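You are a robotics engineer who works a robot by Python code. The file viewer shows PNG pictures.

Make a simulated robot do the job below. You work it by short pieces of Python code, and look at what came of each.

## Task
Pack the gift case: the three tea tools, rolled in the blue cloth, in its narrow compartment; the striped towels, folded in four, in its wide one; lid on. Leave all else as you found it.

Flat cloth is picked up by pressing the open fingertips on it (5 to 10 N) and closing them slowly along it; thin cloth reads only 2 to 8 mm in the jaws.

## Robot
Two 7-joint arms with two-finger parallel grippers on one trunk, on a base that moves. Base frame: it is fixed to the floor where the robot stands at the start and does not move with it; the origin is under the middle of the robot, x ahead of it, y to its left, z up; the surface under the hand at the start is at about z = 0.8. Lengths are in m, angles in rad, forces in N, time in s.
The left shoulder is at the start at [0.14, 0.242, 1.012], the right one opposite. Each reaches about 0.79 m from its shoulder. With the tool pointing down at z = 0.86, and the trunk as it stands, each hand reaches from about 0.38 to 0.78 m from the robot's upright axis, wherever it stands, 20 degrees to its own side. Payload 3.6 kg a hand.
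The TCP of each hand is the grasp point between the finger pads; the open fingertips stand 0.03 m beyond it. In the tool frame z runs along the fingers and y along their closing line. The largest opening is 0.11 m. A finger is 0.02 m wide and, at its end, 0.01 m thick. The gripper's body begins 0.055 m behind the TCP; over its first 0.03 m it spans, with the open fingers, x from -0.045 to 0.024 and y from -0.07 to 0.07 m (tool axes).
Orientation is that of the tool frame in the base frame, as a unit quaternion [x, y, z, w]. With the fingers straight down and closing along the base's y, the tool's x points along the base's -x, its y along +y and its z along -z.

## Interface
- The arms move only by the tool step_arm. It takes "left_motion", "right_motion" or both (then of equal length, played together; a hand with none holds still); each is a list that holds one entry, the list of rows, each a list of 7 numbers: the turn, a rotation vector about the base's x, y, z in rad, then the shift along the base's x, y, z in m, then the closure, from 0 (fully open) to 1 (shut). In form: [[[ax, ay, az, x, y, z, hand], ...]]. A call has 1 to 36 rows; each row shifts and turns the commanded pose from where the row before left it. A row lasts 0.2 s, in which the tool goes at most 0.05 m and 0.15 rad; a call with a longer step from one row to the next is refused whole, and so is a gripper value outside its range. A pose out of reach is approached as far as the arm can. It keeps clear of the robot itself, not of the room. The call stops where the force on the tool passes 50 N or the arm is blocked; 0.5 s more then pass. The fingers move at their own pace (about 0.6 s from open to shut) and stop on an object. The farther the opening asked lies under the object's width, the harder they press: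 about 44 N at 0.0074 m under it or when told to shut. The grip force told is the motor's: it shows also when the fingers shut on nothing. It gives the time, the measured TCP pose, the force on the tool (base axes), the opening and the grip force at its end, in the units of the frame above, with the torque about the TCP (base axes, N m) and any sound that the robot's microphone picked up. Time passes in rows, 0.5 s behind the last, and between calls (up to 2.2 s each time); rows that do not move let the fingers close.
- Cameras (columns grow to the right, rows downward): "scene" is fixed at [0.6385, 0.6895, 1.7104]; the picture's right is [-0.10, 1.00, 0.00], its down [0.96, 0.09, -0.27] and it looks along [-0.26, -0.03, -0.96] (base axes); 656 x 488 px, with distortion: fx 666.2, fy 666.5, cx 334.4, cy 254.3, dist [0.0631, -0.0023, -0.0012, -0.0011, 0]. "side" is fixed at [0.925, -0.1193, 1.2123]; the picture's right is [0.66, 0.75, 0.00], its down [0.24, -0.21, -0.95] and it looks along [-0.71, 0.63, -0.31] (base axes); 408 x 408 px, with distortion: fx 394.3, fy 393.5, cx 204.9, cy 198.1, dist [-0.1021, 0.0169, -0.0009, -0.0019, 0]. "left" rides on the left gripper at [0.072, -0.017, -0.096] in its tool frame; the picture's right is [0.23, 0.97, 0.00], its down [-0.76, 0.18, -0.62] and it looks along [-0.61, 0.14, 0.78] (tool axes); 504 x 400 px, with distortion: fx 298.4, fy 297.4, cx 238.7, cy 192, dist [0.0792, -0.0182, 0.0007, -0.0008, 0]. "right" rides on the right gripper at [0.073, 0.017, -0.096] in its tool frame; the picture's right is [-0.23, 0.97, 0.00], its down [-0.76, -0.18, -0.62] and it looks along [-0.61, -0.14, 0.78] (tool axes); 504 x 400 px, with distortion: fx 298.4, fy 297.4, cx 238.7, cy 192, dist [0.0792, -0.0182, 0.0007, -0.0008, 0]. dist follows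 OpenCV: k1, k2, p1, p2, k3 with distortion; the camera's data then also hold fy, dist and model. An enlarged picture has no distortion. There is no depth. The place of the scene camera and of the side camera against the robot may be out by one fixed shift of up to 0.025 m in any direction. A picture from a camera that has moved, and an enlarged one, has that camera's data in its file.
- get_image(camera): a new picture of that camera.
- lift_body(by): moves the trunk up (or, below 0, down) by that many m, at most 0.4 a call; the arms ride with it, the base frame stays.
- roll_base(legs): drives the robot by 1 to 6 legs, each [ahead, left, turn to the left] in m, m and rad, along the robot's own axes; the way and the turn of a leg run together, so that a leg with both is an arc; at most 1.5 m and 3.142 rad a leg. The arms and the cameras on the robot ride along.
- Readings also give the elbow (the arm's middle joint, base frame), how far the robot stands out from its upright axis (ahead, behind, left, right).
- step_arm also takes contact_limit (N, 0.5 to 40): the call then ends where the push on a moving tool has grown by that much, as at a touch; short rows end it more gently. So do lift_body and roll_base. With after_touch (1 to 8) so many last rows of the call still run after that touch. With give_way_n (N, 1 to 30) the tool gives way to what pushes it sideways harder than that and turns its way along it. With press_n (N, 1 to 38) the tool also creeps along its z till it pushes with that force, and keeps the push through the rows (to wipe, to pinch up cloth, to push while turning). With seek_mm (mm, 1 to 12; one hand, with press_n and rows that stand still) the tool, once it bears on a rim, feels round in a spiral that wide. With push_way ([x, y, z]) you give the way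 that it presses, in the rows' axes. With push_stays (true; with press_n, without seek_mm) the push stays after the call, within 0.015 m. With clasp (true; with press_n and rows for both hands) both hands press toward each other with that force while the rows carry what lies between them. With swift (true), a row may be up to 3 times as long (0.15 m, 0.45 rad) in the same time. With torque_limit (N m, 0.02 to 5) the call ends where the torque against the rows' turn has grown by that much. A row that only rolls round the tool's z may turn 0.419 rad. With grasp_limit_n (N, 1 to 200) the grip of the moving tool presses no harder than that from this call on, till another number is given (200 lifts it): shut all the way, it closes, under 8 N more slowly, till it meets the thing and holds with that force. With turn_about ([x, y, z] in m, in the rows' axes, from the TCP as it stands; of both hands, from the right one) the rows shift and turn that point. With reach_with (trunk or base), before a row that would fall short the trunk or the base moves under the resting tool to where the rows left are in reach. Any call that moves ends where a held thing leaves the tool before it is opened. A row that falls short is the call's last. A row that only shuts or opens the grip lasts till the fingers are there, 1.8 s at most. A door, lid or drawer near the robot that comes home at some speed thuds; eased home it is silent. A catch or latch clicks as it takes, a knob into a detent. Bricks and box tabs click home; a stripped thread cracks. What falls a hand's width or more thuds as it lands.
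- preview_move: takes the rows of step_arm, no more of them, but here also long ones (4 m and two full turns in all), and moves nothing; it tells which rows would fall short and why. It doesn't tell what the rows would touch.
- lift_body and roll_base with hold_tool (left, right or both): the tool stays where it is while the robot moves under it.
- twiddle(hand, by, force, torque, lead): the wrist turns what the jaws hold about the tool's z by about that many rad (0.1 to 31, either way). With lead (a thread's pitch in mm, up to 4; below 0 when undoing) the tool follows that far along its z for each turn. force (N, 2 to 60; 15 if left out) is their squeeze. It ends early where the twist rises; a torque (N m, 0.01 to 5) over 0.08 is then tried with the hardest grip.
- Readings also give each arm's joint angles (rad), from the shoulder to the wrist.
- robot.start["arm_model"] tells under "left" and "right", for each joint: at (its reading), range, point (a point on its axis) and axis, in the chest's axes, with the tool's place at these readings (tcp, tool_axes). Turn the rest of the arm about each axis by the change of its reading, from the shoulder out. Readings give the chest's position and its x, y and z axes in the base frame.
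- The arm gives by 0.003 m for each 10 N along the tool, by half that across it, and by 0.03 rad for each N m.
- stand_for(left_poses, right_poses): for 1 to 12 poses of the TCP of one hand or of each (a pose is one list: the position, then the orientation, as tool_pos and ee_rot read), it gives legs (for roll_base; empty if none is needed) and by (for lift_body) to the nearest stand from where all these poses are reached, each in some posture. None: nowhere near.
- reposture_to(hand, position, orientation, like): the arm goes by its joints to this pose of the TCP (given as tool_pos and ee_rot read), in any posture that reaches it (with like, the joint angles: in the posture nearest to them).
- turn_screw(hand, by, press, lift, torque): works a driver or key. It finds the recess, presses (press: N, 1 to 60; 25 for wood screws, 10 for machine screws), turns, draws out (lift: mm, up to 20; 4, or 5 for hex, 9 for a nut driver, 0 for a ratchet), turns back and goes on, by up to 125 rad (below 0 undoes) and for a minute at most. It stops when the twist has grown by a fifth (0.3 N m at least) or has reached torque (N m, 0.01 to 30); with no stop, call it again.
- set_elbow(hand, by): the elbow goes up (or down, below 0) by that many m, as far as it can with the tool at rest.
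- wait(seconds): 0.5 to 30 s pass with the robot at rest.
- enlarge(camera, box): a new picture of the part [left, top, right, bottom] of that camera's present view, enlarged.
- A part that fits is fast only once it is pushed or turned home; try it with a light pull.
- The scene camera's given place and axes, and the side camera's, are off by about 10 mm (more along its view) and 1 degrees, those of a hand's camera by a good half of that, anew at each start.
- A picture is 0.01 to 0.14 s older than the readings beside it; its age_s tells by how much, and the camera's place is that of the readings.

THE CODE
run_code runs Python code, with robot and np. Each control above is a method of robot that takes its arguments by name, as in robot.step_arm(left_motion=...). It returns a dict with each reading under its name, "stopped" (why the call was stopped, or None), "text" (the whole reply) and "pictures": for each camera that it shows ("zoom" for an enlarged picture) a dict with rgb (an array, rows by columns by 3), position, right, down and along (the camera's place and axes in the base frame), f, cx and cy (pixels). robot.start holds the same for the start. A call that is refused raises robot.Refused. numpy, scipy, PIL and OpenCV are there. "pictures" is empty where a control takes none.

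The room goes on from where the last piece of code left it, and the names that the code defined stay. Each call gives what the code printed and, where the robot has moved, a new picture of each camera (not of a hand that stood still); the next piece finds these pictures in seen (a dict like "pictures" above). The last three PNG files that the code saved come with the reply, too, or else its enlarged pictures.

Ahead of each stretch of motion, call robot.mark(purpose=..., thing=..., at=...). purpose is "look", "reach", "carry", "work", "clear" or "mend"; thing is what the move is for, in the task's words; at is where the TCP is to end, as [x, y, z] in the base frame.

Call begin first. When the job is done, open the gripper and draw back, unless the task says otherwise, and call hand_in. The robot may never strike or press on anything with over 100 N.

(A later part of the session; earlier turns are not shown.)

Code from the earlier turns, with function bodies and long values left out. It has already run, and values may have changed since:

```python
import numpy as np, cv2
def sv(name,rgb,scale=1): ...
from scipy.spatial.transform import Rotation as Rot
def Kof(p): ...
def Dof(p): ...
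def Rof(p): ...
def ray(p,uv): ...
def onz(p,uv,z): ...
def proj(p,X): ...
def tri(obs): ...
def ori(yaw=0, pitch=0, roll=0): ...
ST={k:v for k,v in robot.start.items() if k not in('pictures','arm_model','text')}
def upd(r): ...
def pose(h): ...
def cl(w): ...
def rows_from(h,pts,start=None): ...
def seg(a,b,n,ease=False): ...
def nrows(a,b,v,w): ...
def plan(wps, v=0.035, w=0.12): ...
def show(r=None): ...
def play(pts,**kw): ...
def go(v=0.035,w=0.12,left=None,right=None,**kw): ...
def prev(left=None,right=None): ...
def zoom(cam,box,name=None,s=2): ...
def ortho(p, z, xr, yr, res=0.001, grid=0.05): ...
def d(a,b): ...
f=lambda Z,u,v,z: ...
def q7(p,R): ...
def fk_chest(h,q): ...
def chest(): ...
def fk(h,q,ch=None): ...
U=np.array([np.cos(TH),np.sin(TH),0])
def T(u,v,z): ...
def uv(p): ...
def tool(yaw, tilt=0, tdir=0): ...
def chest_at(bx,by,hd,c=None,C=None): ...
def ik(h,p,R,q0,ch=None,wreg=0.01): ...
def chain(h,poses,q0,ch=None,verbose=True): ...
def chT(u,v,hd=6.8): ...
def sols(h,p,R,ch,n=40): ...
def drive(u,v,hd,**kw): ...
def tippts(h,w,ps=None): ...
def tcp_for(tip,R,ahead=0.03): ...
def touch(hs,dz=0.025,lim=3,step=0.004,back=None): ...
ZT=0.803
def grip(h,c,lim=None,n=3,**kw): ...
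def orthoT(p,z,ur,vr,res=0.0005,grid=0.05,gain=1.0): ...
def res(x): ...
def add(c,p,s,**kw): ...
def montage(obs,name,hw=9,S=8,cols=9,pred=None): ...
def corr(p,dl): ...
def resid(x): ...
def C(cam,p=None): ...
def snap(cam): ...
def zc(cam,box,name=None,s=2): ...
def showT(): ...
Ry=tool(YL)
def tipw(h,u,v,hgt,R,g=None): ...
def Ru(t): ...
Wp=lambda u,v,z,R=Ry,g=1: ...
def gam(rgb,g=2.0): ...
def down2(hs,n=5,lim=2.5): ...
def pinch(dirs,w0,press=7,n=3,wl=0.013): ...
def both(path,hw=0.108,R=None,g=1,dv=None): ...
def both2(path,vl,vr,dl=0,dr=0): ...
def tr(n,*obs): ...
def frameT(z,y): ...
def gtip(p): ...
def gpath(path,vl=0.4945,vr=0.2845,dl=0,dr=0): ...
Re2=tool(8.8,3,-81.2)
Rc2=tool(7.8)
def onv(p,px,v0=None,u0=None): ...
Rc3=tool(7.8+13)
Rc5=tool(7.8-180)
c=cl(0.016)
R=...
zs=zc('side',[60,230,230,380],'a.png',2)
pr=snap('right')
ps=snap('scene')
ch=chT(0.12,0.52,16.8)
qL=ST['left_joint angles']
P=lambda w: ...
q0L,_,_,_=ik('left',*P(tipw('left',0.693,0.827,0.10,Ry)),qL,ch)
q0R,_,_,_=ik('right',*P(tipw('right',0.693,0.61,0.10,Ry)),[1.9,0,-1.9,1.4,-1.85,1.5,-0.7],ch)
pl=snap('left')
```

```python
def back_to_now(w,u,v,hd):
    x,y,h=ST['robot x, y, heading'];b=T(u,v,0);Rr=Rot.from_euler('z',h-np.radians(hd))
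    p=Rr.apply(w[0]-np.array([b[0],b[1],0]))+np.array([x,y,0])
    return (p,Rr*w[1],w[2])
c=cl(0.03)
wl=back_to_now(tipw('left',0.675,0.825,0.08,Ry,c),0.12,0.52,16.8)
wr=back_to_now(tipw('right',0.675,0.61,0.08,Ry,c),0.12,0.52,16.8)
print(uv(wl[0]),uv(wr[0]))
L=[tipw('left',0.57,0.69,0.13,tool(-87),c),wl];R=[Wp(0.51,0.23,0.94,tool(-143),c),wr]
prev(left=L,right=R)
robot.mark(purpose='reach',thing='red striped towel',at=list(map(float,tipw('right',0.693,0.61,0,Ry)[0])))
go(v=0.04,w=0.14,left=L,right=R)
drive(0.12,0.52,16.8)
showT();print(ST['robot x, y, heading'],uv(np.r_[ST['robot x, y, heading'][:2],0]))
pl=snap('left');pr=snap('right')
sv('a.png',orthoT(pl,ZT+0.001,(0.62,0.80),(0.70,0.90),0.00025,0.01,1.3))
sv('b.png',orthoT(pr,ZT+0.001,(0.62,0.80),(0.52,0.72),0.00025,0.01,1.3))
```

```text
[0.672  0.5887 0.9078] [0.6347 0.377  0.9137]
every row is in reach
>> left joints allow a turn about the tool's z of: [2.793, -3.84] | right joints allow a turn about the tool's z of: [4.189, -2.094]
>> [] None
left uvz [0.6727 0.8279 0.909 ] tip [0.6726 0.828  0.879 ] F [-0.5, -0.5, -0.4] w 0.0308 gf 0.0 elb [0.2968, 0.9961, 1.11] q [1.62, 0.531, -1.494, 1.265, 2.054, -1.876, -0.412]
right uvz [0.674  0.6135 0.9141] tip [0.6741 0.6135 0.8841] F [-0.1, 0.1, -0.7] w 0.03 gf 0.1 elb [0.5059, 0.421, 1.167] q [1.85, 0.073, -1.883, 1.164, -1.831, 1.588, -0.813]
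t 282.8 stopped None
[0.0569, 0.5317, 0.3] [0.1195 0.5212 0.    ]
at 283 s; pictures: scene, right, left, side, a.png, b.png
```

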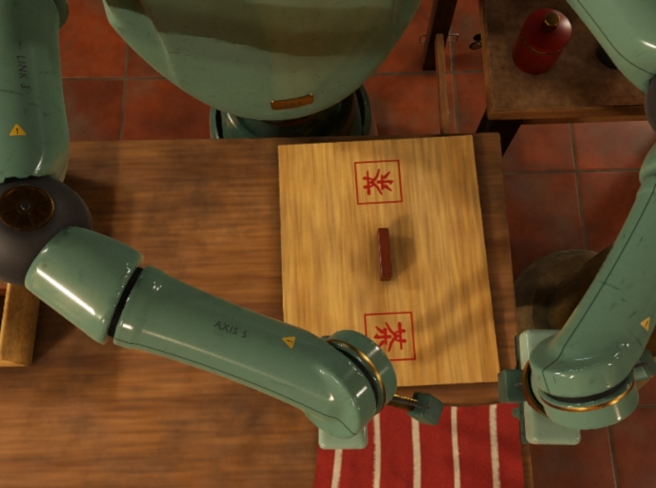

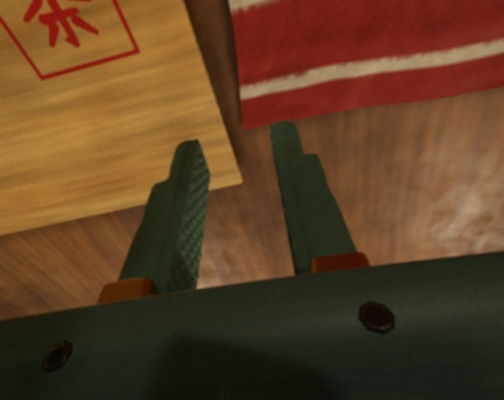

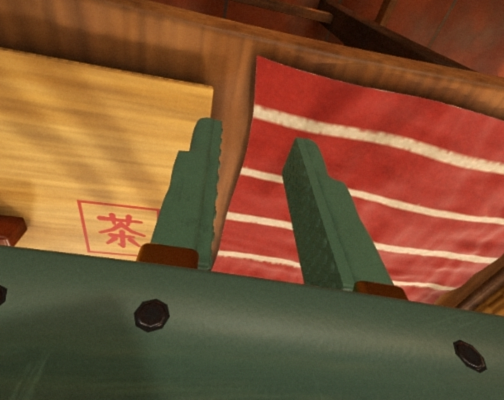

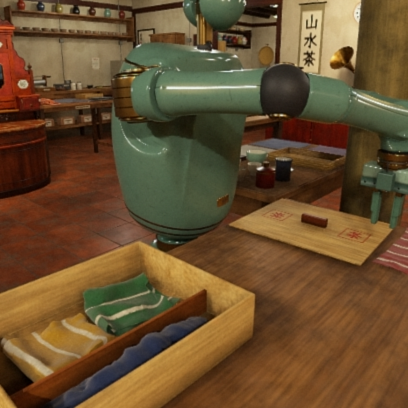

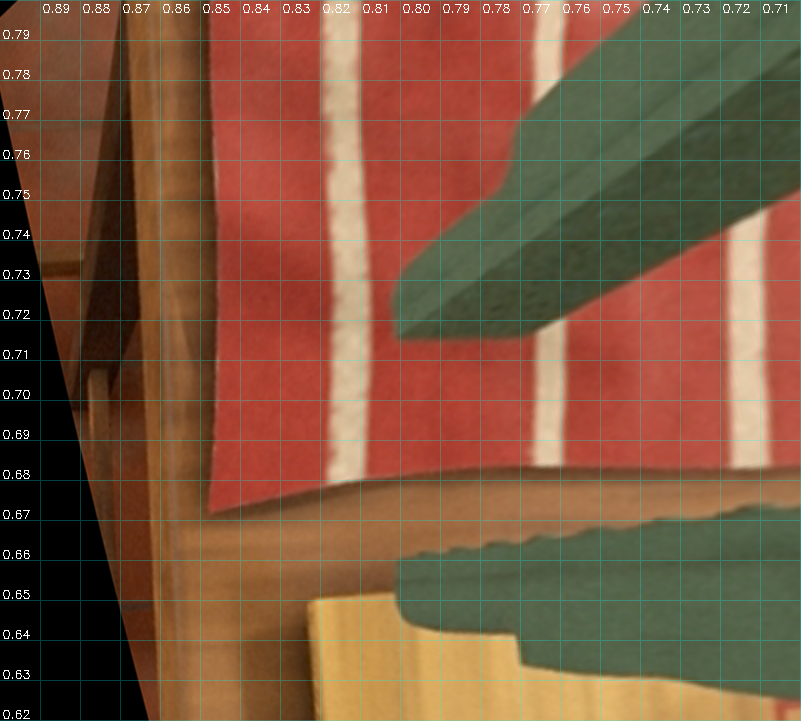

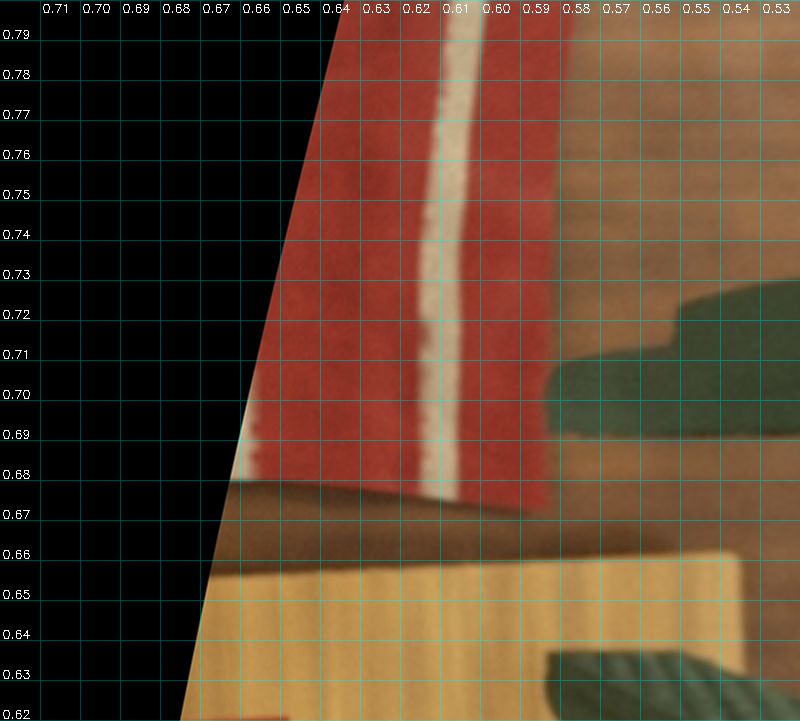

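```python
c=cl(0.03)
go(v=[0.025,0.015],left=[tipw('left',0.6945,0.825,0.03,Ry,c),tipw('left',0.695,0.825,0.006,Ry,c)],right=[tipw('right',0.6925,0.606,0.03,Ry,c),tipw('right',0.693,0.606,0.006,Ry,c)])
down2(['left','right'],n=5)
showT()
pinch({'left':U,'right':U},0.03)
showT()
z=zc('left',[170,60,370,220]);z2=zc('right',[150,60,350,220]);sv('a.png',np.hstack([gam(z['rgb'],1.3),gam(z2['rgb'],1.5)]),1.4)
```

```text
>> left joints allow a turn about the tool's z of: [2.443, -4.014] | right joints allow a turn about the tool's z of: [4.014, -2.094]
touch
left uvz [0.6951 0.8255 0.8272] tip [0.6951 0.8254 0.7972] F [-0.1, -0.1, -0.2] w 0.0281 gf 0.0 elb [0.3132, 0.9629, 1.065] q [1.47, 0.401, -1.464, 1.011, 1.88, -1.714, -0.618]
right uvz [0.6931 0.6065 0.8346] tip [0.6932 0.6065 0.8046] F [0.0, 0.0, -0.3] w 0.03 gf 0.0 elb [0.501, 0.4338, 1.1151] q [1.688, 0.028, -1.923, 0.988, -1.855, 1.47, -0.871]
t 285.8 stopped stopped in row 5 (right hand): the force on the tool changed by as much as was asked; the commanded pose now lies on the row's line, as far along as the tool got
pinch {'left': (0.007, 18.4, 7.9), 'right': (0.0016, 44.4, 5.7)} None
left uvz [0.7076 0.8241 0.8263] tip [0.7074 0.8242 0.7963] F [-2.6, -2.0, 7.9] w 0.007 gf 18.4 elb [0.3241, 0.9459, 1.0648] q [1.473, 0.339, -1.454, 0.89, 1.873, -1.712, -0.675]
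right uvz [0.7053 0.607  0.8341] tip [0.7053 0.6069 0.8041] F [-0.3, 2.4, 5.7] w 0.0016 gf 44.4 elb [0.4962, 0.4441, 1.1109] q [1.672, -0.007, -1.923, 0.88, -1.836, 1.485, -0.949]
t 287.9 stopped None
at 288 s; pictures: scene, right, left, side, a.png
```

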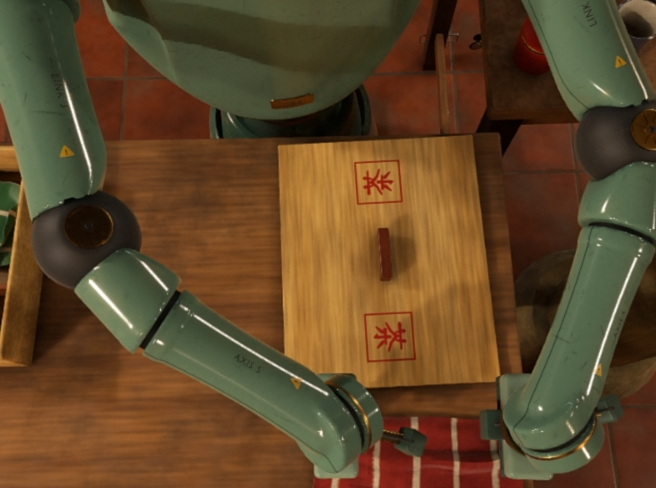

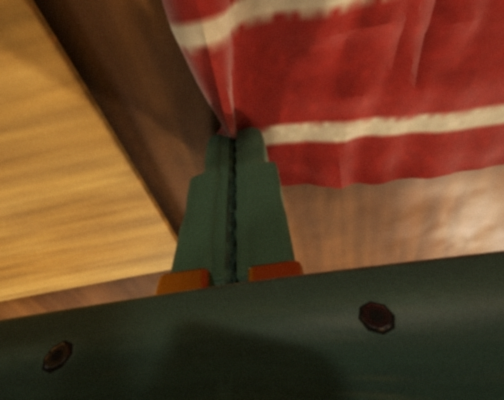

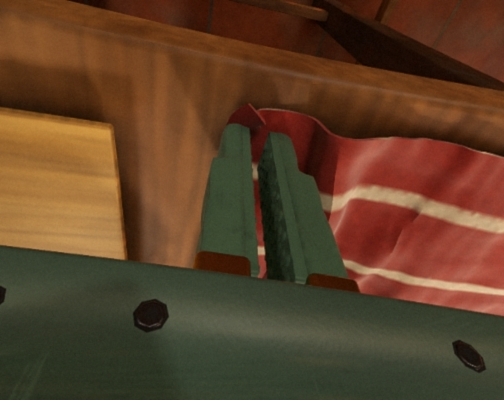

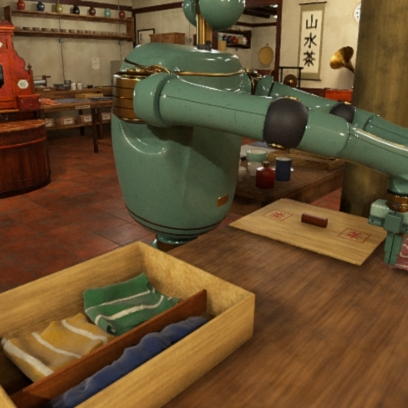

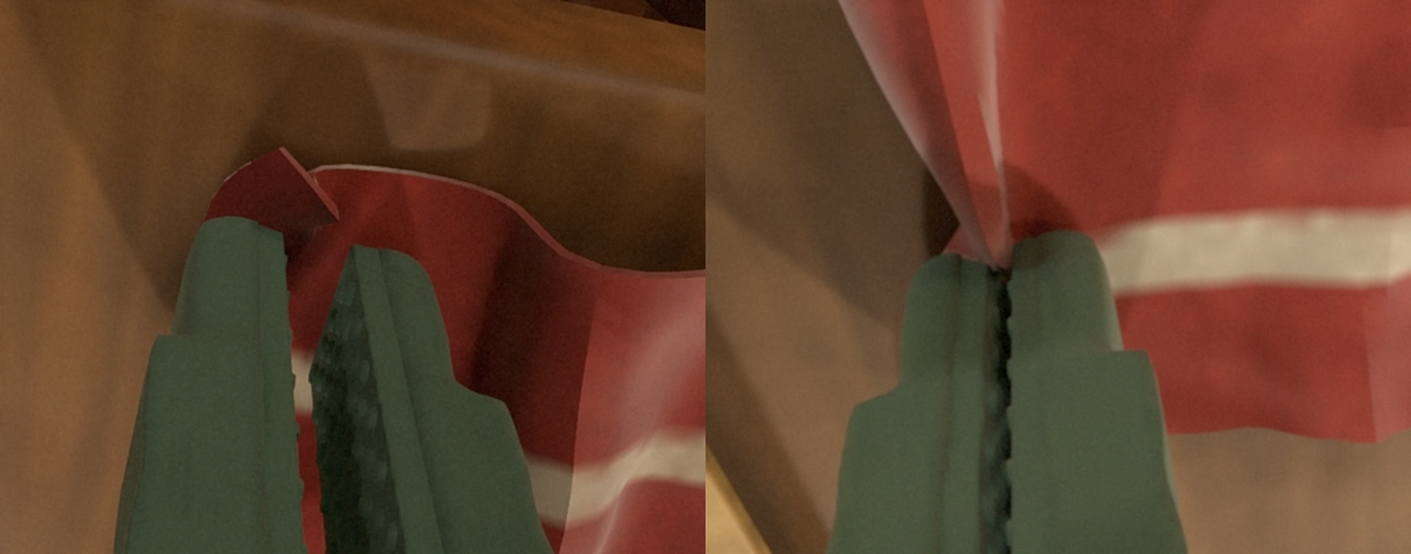

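```python
robot.mark(purpose='carry',thing='red striped towel',at=list(map(float,tipw('right',0.465,0.28,0.25,Ry)[0])))
go(v=[0.008,0.015],left=[tipw('left',0.707,0.823,0.01,Ry,1),tipw('left',0.706,0.822,0.045,Ry,1)],right=[tipw('right',0.705,0.608,0.01,Ry,1),tipw('right',0.705,0.609,0.045,Ry,1)])
showT()
z=zc('left',[170,60,370,220]);z2=zc('right',[150,60,350,220]);sv('a.png',np.hstack([gam(z['rgb'],1.3),gam(z2['rgb'],1.5)]),1.4)
```

```text
>> left joints allow a turn about the tool's z of: [2.443, -4.014] | right joints allow a turn about the tool's z of: [4.014, -2.094] | stopped in row 4 (left hand): the held thing left the tool; the commanded pose is now the measured one
STOPPED stopped in row 4 (left hand): the held thing left the tool; the commanded pose is now the measured one
left uvz [0.707  0.8235 0.8497] tip [0.7072 0.8236 0.8197] F [-0.6, 0.0, -0.5] w 0.0 gf 34.2 elb [0.3211, 0.9558, 1.0761] q [1.508, 0.372, -1.447, 0.967, 1.904, -1.763, -0.614]
right uvz [0.7057 0.6075 0.8548] tip [0.7057 0.6074 0.8248] F [0.2, 0.2, -0.6] w 0.0016 gf 44.3 elb [0.4988, 0.4399, 1.1249] q [1.717, 0.007, -1.916, 0.922, -1.829, 1.517, -0.934]
t 289.0 stopped stopped in row 4 (left hand): the held thing left the tool; the commanded pose is now the measured one
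at 289 s; pictures: scene, right, left, side, a.png
```

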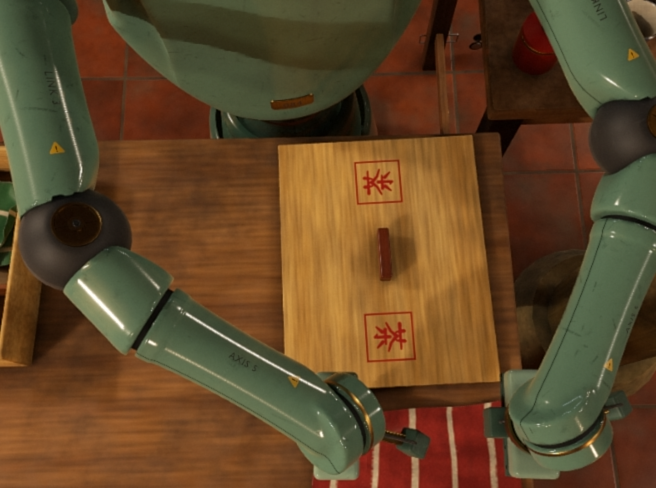

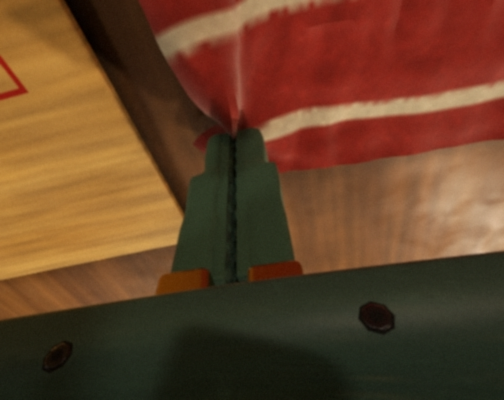

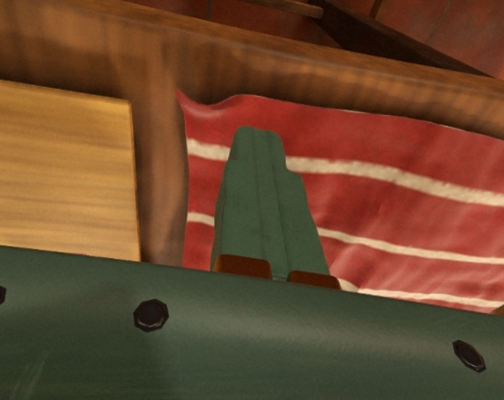

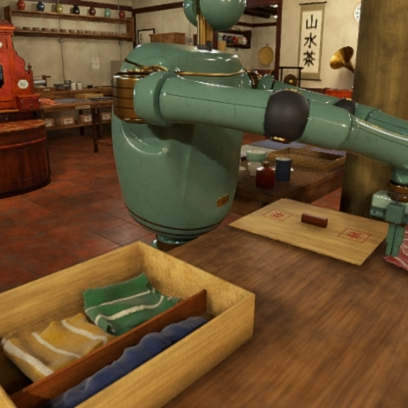

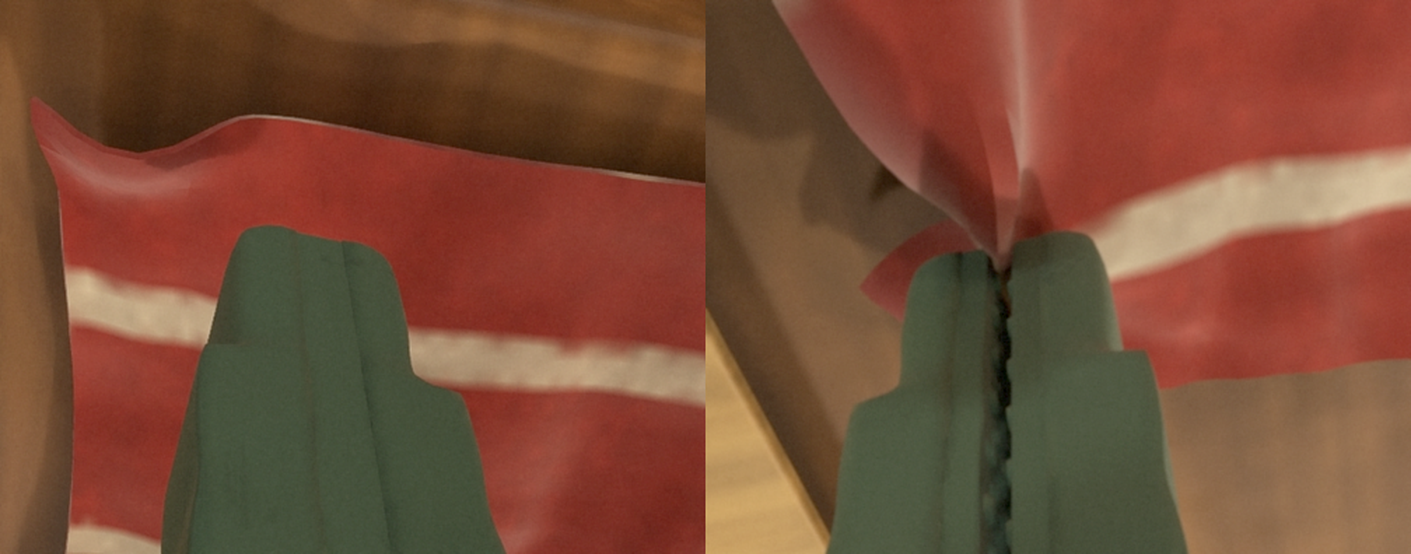

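```python
pl=snap('left');ps=snap('scene')
sv('a.png',orthoT(pl,ZT+0.002,(0.64,0.78),(0.74,0.88),0.0002,0.01,1.3))
z=zc('scene',[400,370,560,488]);sv('b.png',gam(z['rgb'],1.3),1.5)
z=zc('side',[340,215,408,283]);sv('c.png',gam(z['rgb'],1.3),2)
p,R=pose('left');print(R.apply([0,0,1]),uv(R.apply([0,0,1])),R.apply([0,1,0]))
```

```text
[ 0.0055  0.0032 -1.    ] [ 0.0058  0.0025 -1.    ] [0.9929 0.1186 0.0058]
at 289 s; pictures: a.png, b.png, c.png
```

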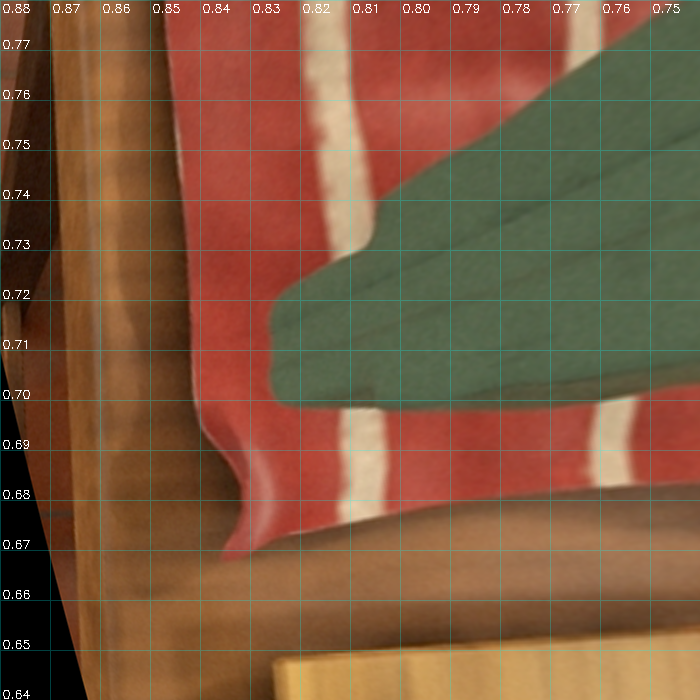

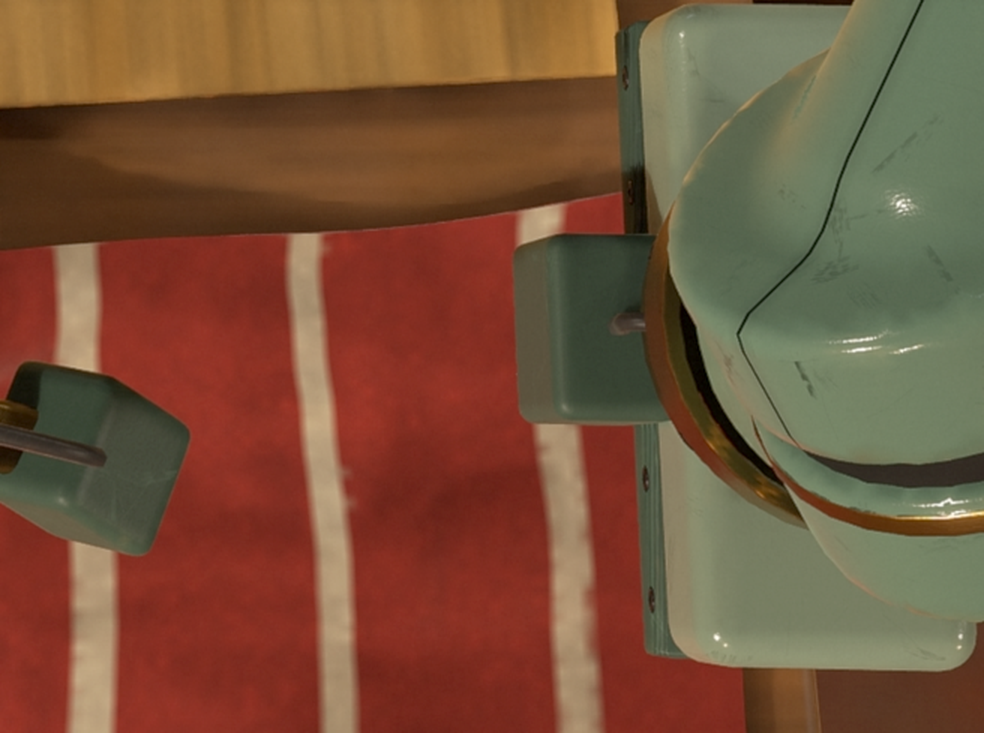

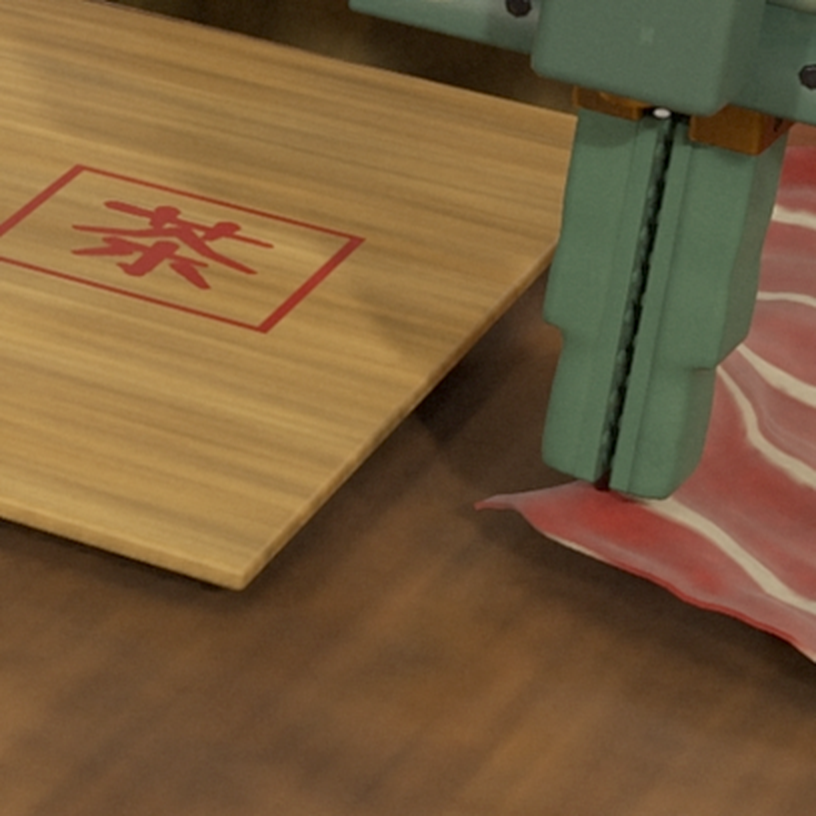

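```python
Rs=tool(-83.2,1.5,6.8);c=cl(0.036)
L=[tipw('left',0.70,0.821,0.022,Rs,c),tipw('left',0.694,0.82,0.02,Rs,c),tipw('left',0.690,0.819,0.018,Rs,c)]
R=[tipw('right',0.708,0.607,0.008,Rs,1),tipw('right',0.704,0.607,0.010,Rs,c),tipw('right',0.697,0.607,0.018,Rs,c)]
robot.mark(purpose='mend',thing='red striped towel',at=list(map(float,R[-1][0])))
go(v=[0.008,0.002,0.006],left=L,right=R)
showT()
pl=snap('left');pr=snap('right')
sv('a.png',orthoT(pl,ZT+0.002,(0.64,0.78),(0.74,0.88),0.0002,0.01,1.3))
sv('b.png',orthoT(pr,ZT+0.002,(0.64,0.78),(0.54,0.68),0.0002,0.01,1.5))
z=zc('side',[340,215,408,283]);sv('c.png',gam(z['rgb'],1.3),1.6)
```

```text
>> left joints allow a turn about the tool's z of: [2.443, -3.665] | right joints allow a turn about the tool's z of: [4.014, -2.094]
left uvz [0.6888 0.8195 0.846 ] tip [0.6894 0.8196 0.816 ] F [-0.6, -0.2, -0.4] w 0.0359 gf 0.1 elb [0.3059, 0.975, 1.0731] q [1.491, 0.447, -1.459, 1.129, 1.881, -1.742, -0.532]
right uvz [0.6965 0.6072 0.852 ] tip [0.6974 0.6071 0.822 ] F [0.0, 0.6, -0.5] w 0.0359 gf 0.0 elb [0.5028, 0.432, 1.1269] q [1.726, 0.038, -1.923, 1.025, -1.862, 1.477, -0.848]
t 291.2 stopped None
at 291 s; pictures: scene, right, left, side, a.png, b.png, c.png
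```

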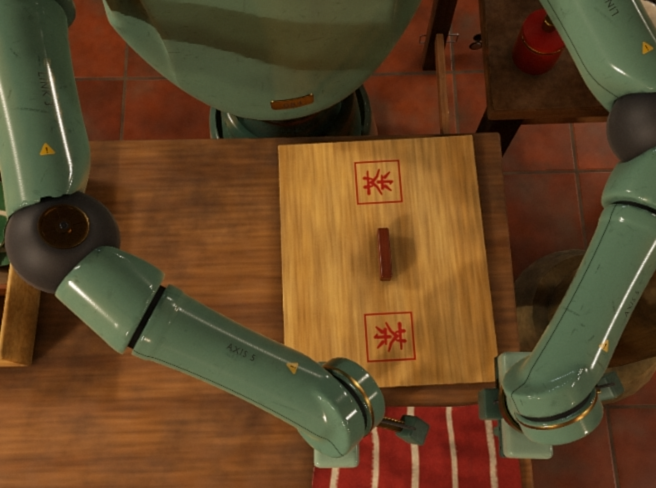

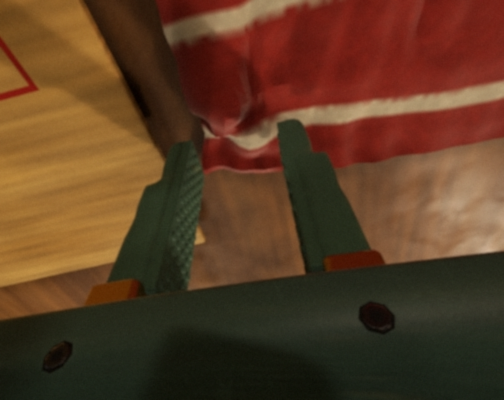

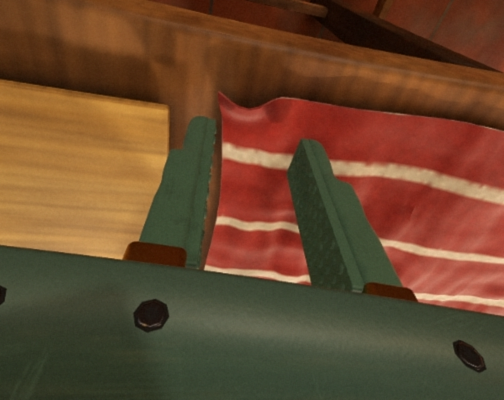

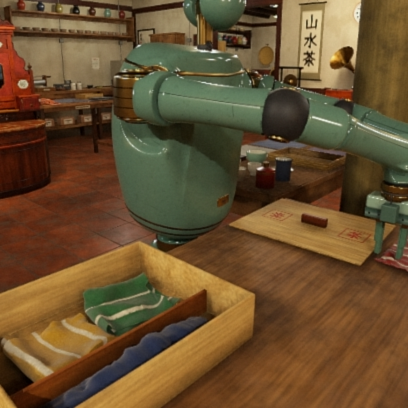

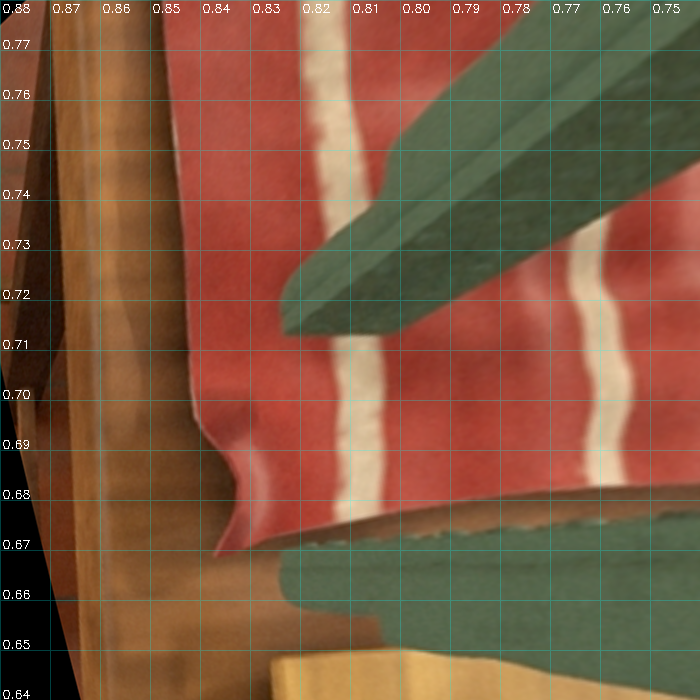

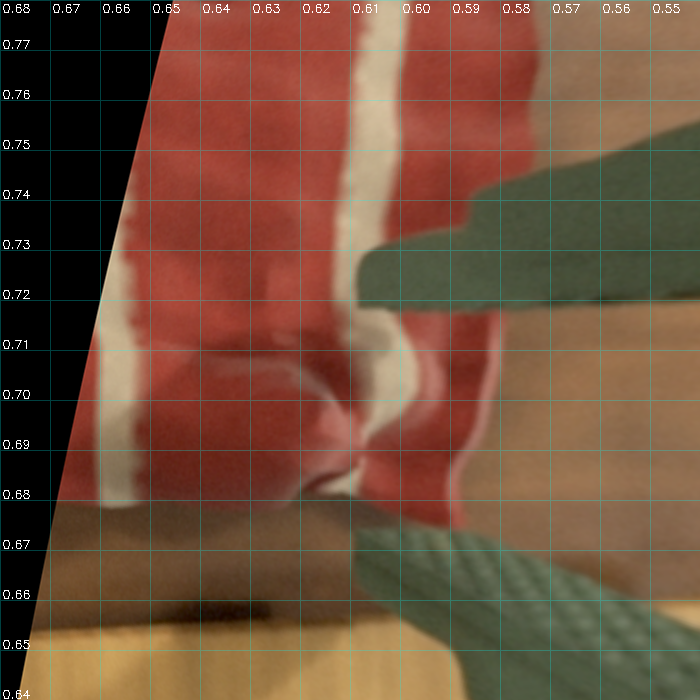

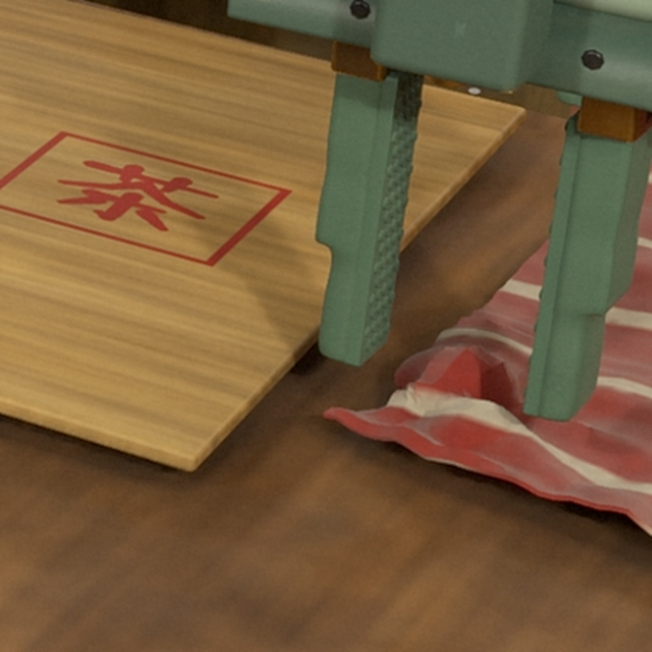

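```python
go(v=0.01,left=[tipw('left',0.688,0.819,0.006,Rs,c)],right=[tipw('right',0.6935,0.605,0.006,Rs,c)])
down2(['left','right'],n=5)
showT()
pinch({'left':U,'right':U},0.036,press=8,n=4,wl=0.014)
showT()
z=zc('left',[170,60,370,220]);z2=zc('right',[150,60,350,220]);sv('a.png',np.hstack([gam(z['rgb'],1.3),gam(z2['rgb'],1.5)]),1.4)
z=zc('side',[340,215,408,283]);sv('c.png',gam(z['rgb'],1.3),1.6)
```

```text
>> left joints allow a turn about the tool's z of: [2.443, -3.665] | right joints allow a turn about the tool's z of: [4.189, -2.094]
touch
left uvz [0.687  0.819  0.8276] tip [0.6878 0.8189 0.7976] F [-0.5, -0.3, -0.2] w 0.0359 gf 0.1 elb [0.3041, 0.973, 1.062] q [1.454, 0.445, -1.454, 1.121, 1.838, -1.695, -0.559]
right uvz [0.692  0.6054 0.8341] tip [0.6926 0.6056 0.8041] F [0.0, 0.2, 0.5] w 0.0359 gf 0.2 elb [0.502, 0.4303, 1.117] q [1.693, 0.044, -1.927, 1.028, -1.871, 1.445, -0.824]
t 293.6 stopped stopped in row 5 (right hand): the force on the tool changed by as much as was asked; the commanded pose now lies on the row's line, as far along as the tool got
pinch {'left': (0.0043, 5.9, 8.1), 'right': (0.0035, 4.7, 7.7)} None
left uvz [0.7029 0.8183 0.8259] tip [0.7039 0.8183 0.7959] F [-2.6, 0.1, 8.1] w 0.0043 gf 5.9 elb [0.316, 0.9562, 1.0611] q [1.456, 0.377, -1.438, 0.99, 1.826, -1.686, -0.628]
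right uvz [0.7076 0.6054 0.8339] tip [0.7084 0.6054 0.8039] F [-1.6, 0.3, 7.7] w 0.0035 gf 4.7 elb [0.498, 0.441, 1.112] q [1.677, 0.005, -1.929, 0.909, -1.852, 1.457, -0.909]
t 296.0 stopped None
at 296 s; pictures: scene, right, left, side, a.png, c.png
```

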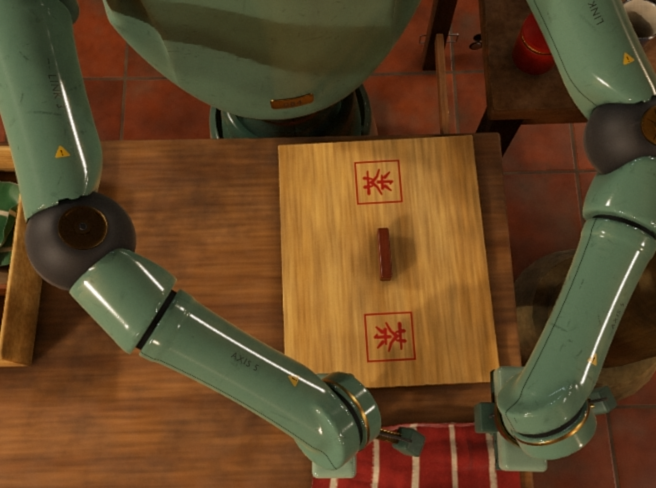

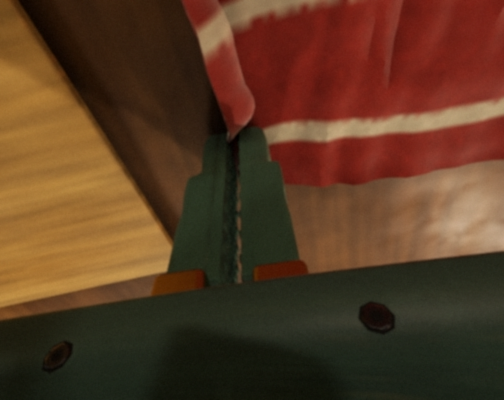

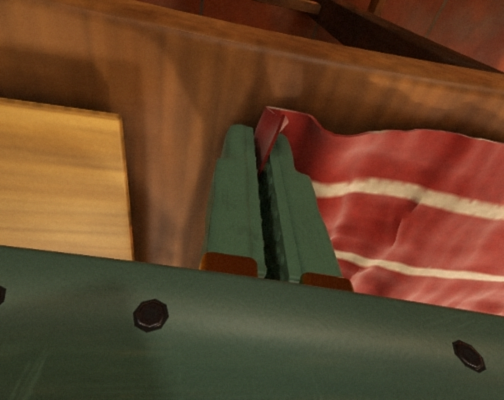

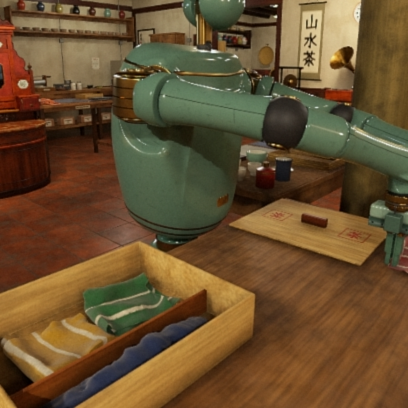

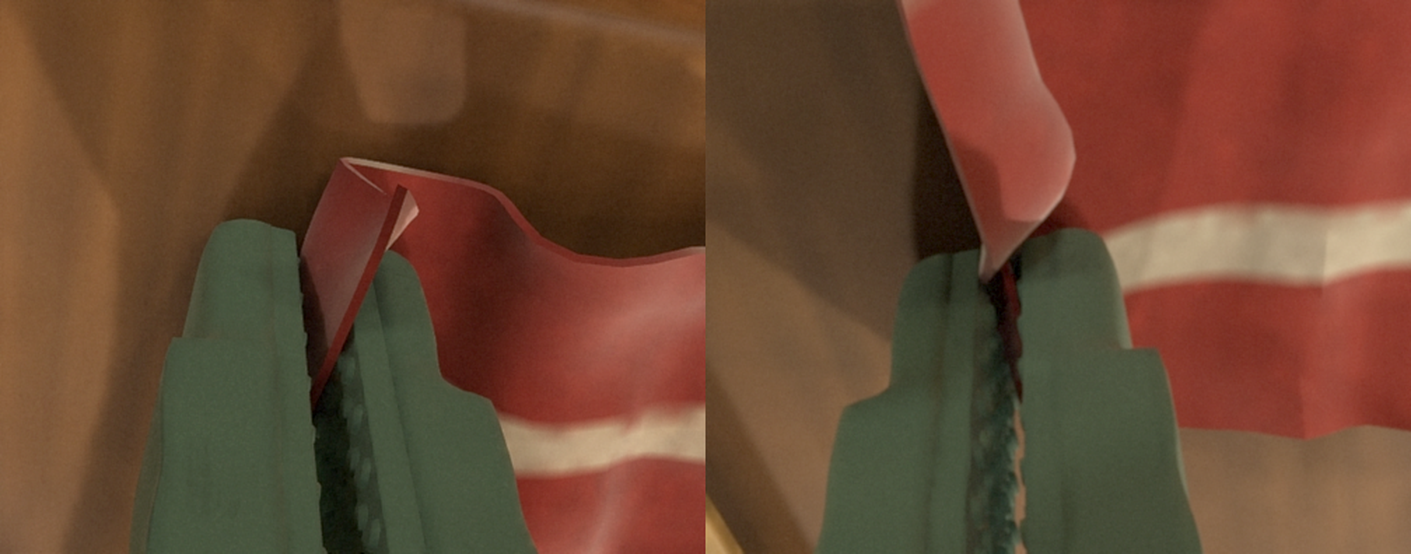

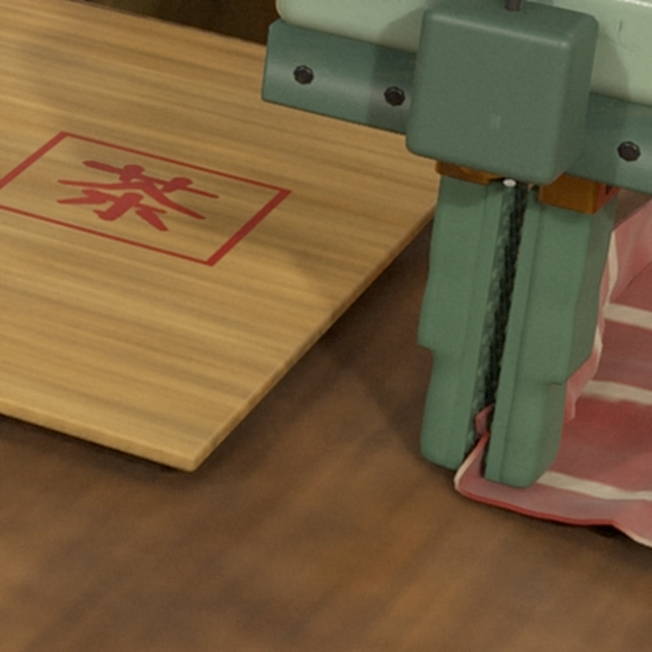

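```python
robot.mark(purpose='carry',thing='red striped towel',at=list(map(float,tipw('right',0.465,0.28,0.25,Ry)[0])))
go(v=[0.006,0.015],left=[tipw('left',0.704,0.8175,0.008,Rs,1),tipw('left',0.705,0.8165,0.05,Ry,1)],right=[tipw('right',0.708,0.606,0.008,Rs,1),tipw('right',0.706,0.607,0.05,Ry,1)])
showT()
z=zc('left',[170,60,370,220]);z2=zc('right',[150,60,350,220]);sv('a.png',np.hstack([gam(z['rgb'],1.3),gam(z2['rgb'],1.5)]),1.4)
z=zc('side',[340,200,408,283]);sv('c.png',gam(z['rgb'],1.3),1.6)
```

```text
>> left joints allow a turn about the tool's z of: [2.443, -3.665] | right joints allow a turn about the tool's z of: [4.014, -1.92]
left uvz [0.7054 0.817  0.8743] tip [0.7055 0.8169 0.8443] F [-0.5, 0.0, -0.6] w 0.002 gf 43.6 elb [0.3211, 0.959, 1.0861] q [1.538, 0.384, -1.424, 1.016, 1.946, -1.833, -0.552]
right uvz [0.7075 0.6074 0.8803] tip [0.7074 0.6074 0.8503] F [-0.5, -0.1, -0.8] w 0.0023 gf 44.3 elb [0.501, 0.437, 1.1411] q [1.768, 0.019, -1.913, 0.946, -1.808, 1.555, -0.955]
t 297.5 stopped None
at 298 s; pictures: scene, right, left, side, a.png, c.png
```

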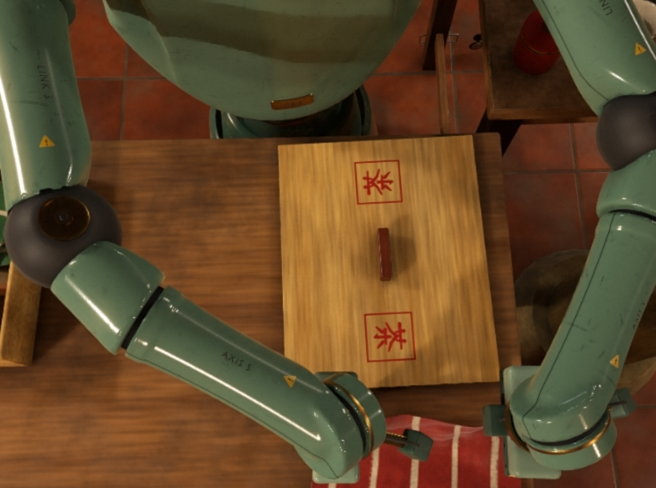

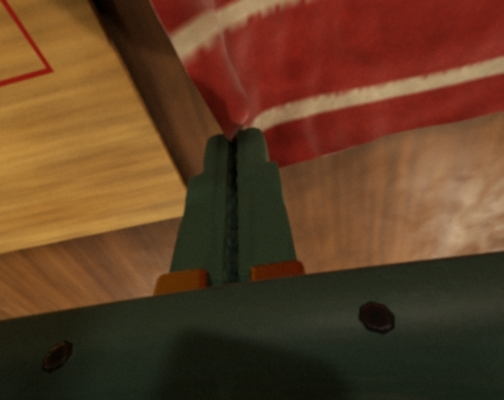

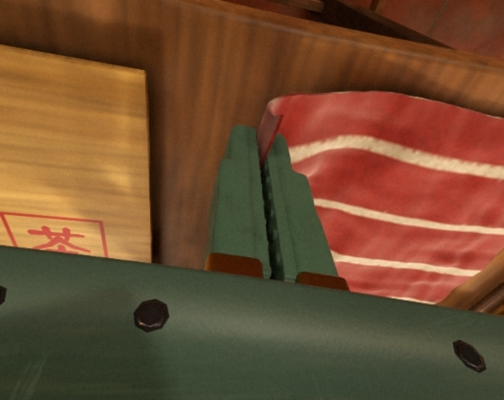

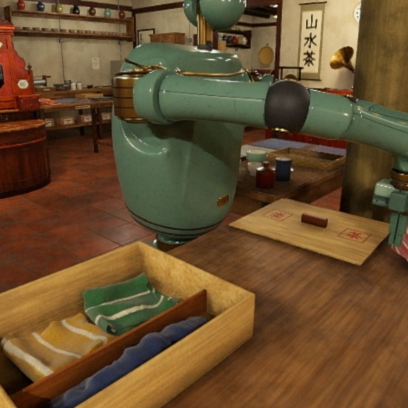

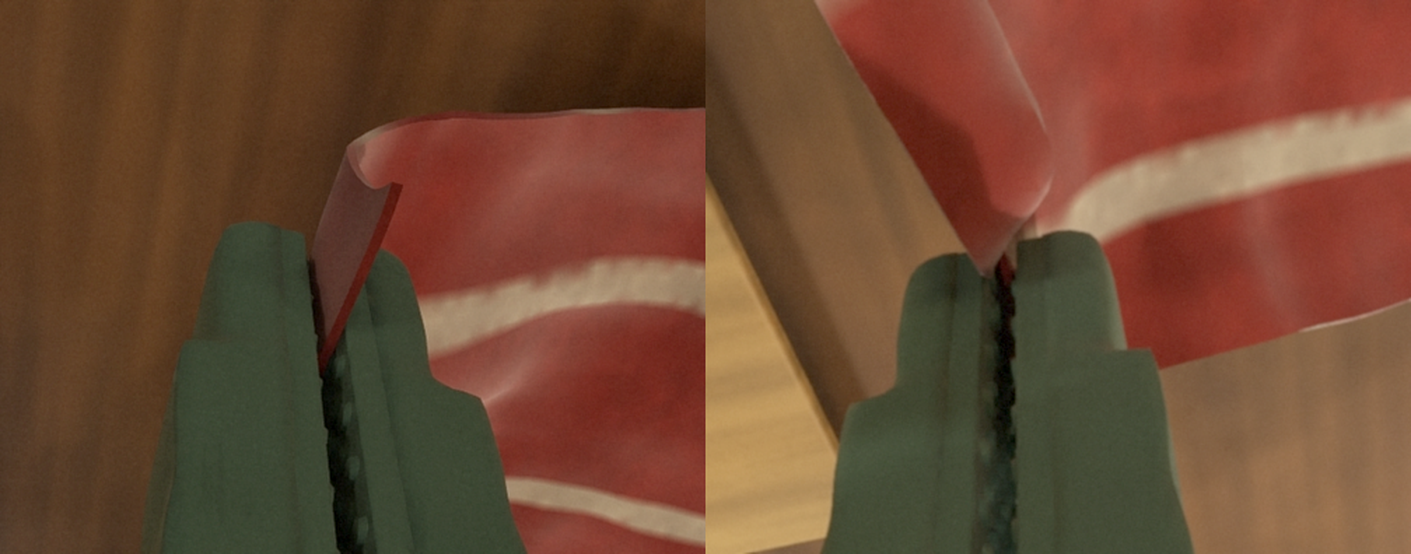

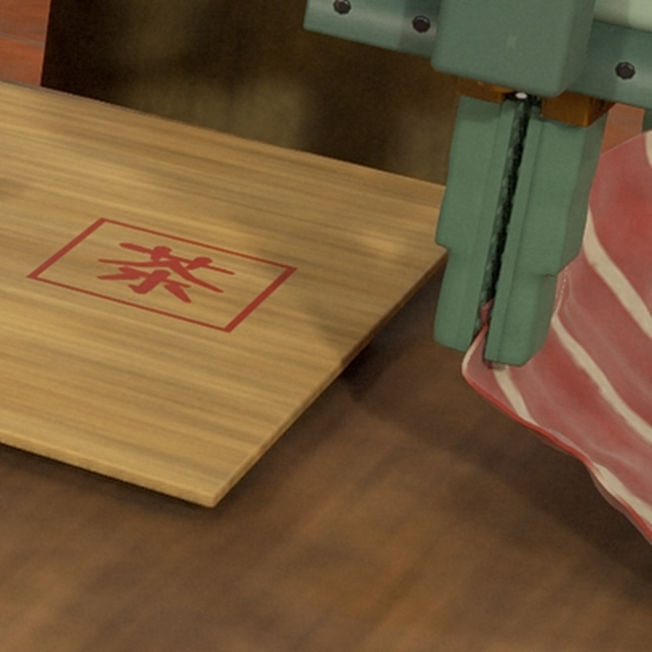

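```python
L=[tipw('left',0.708,0.8165,0.16,Ry,1),tipw('left',0.69,0.81,0.26,Ry,1),tipw('left',0.67,0.79,0.29,Ry,1)]
R=[tipw('right',0.708,0.607,0.16,Ry,1),tipw('right',0.69,0.6005,0.26,Ry,1),tipw('right',0.67,0.5805,0.29,Ry,1)]
prev(left=L,right=R)
r=go(v=[0.025,0.025,0.02],left=L,right=R)
if not r['stopped']:
    drive(0.07,0.385,6.8)
showT();print(ST['robot x, y, heading'],uv(np.r_[ST['robot x, y, heading'][:2],0]))
zs=zc('side',[240,90,408,300],'a.png',2)
```

```text
every row is in reach
>> left joints allow a turn about the tool's z of: [3.316, -3.491] | right joints allow a turn about the tool's z of: [4.189, -1.92]
>> [] None
left uvz [0.6597 0.5535 1.1164] tip [0.6596 0.5535 1.0864] F [-0.6, -0.4, -0.5] w 0.002 gf 43.7 elb [0.3509, 0.7721, 1.2269] q [2.023, 0.407, -1.496, 1.148, 2.583, -2.323, -0.124]
right uvz [0.6212 0.3463 1.1226] tip [0.6211 0.3465 1.0926] F [-0.2, -0.1, -0.5] w 0.0023 gf 43.7 elb [0.4139, 0.1769, 1.289] q [2.251, 0.148, -1.845, 1.154, -1.679, 1.957, -1.086]
t 302.6 stopped None
[0.0234, 0.3944, 0.12] [0.0699 0.3889 0.    ]
at 303 s; pictures: scene, right, left, side, a.png
```

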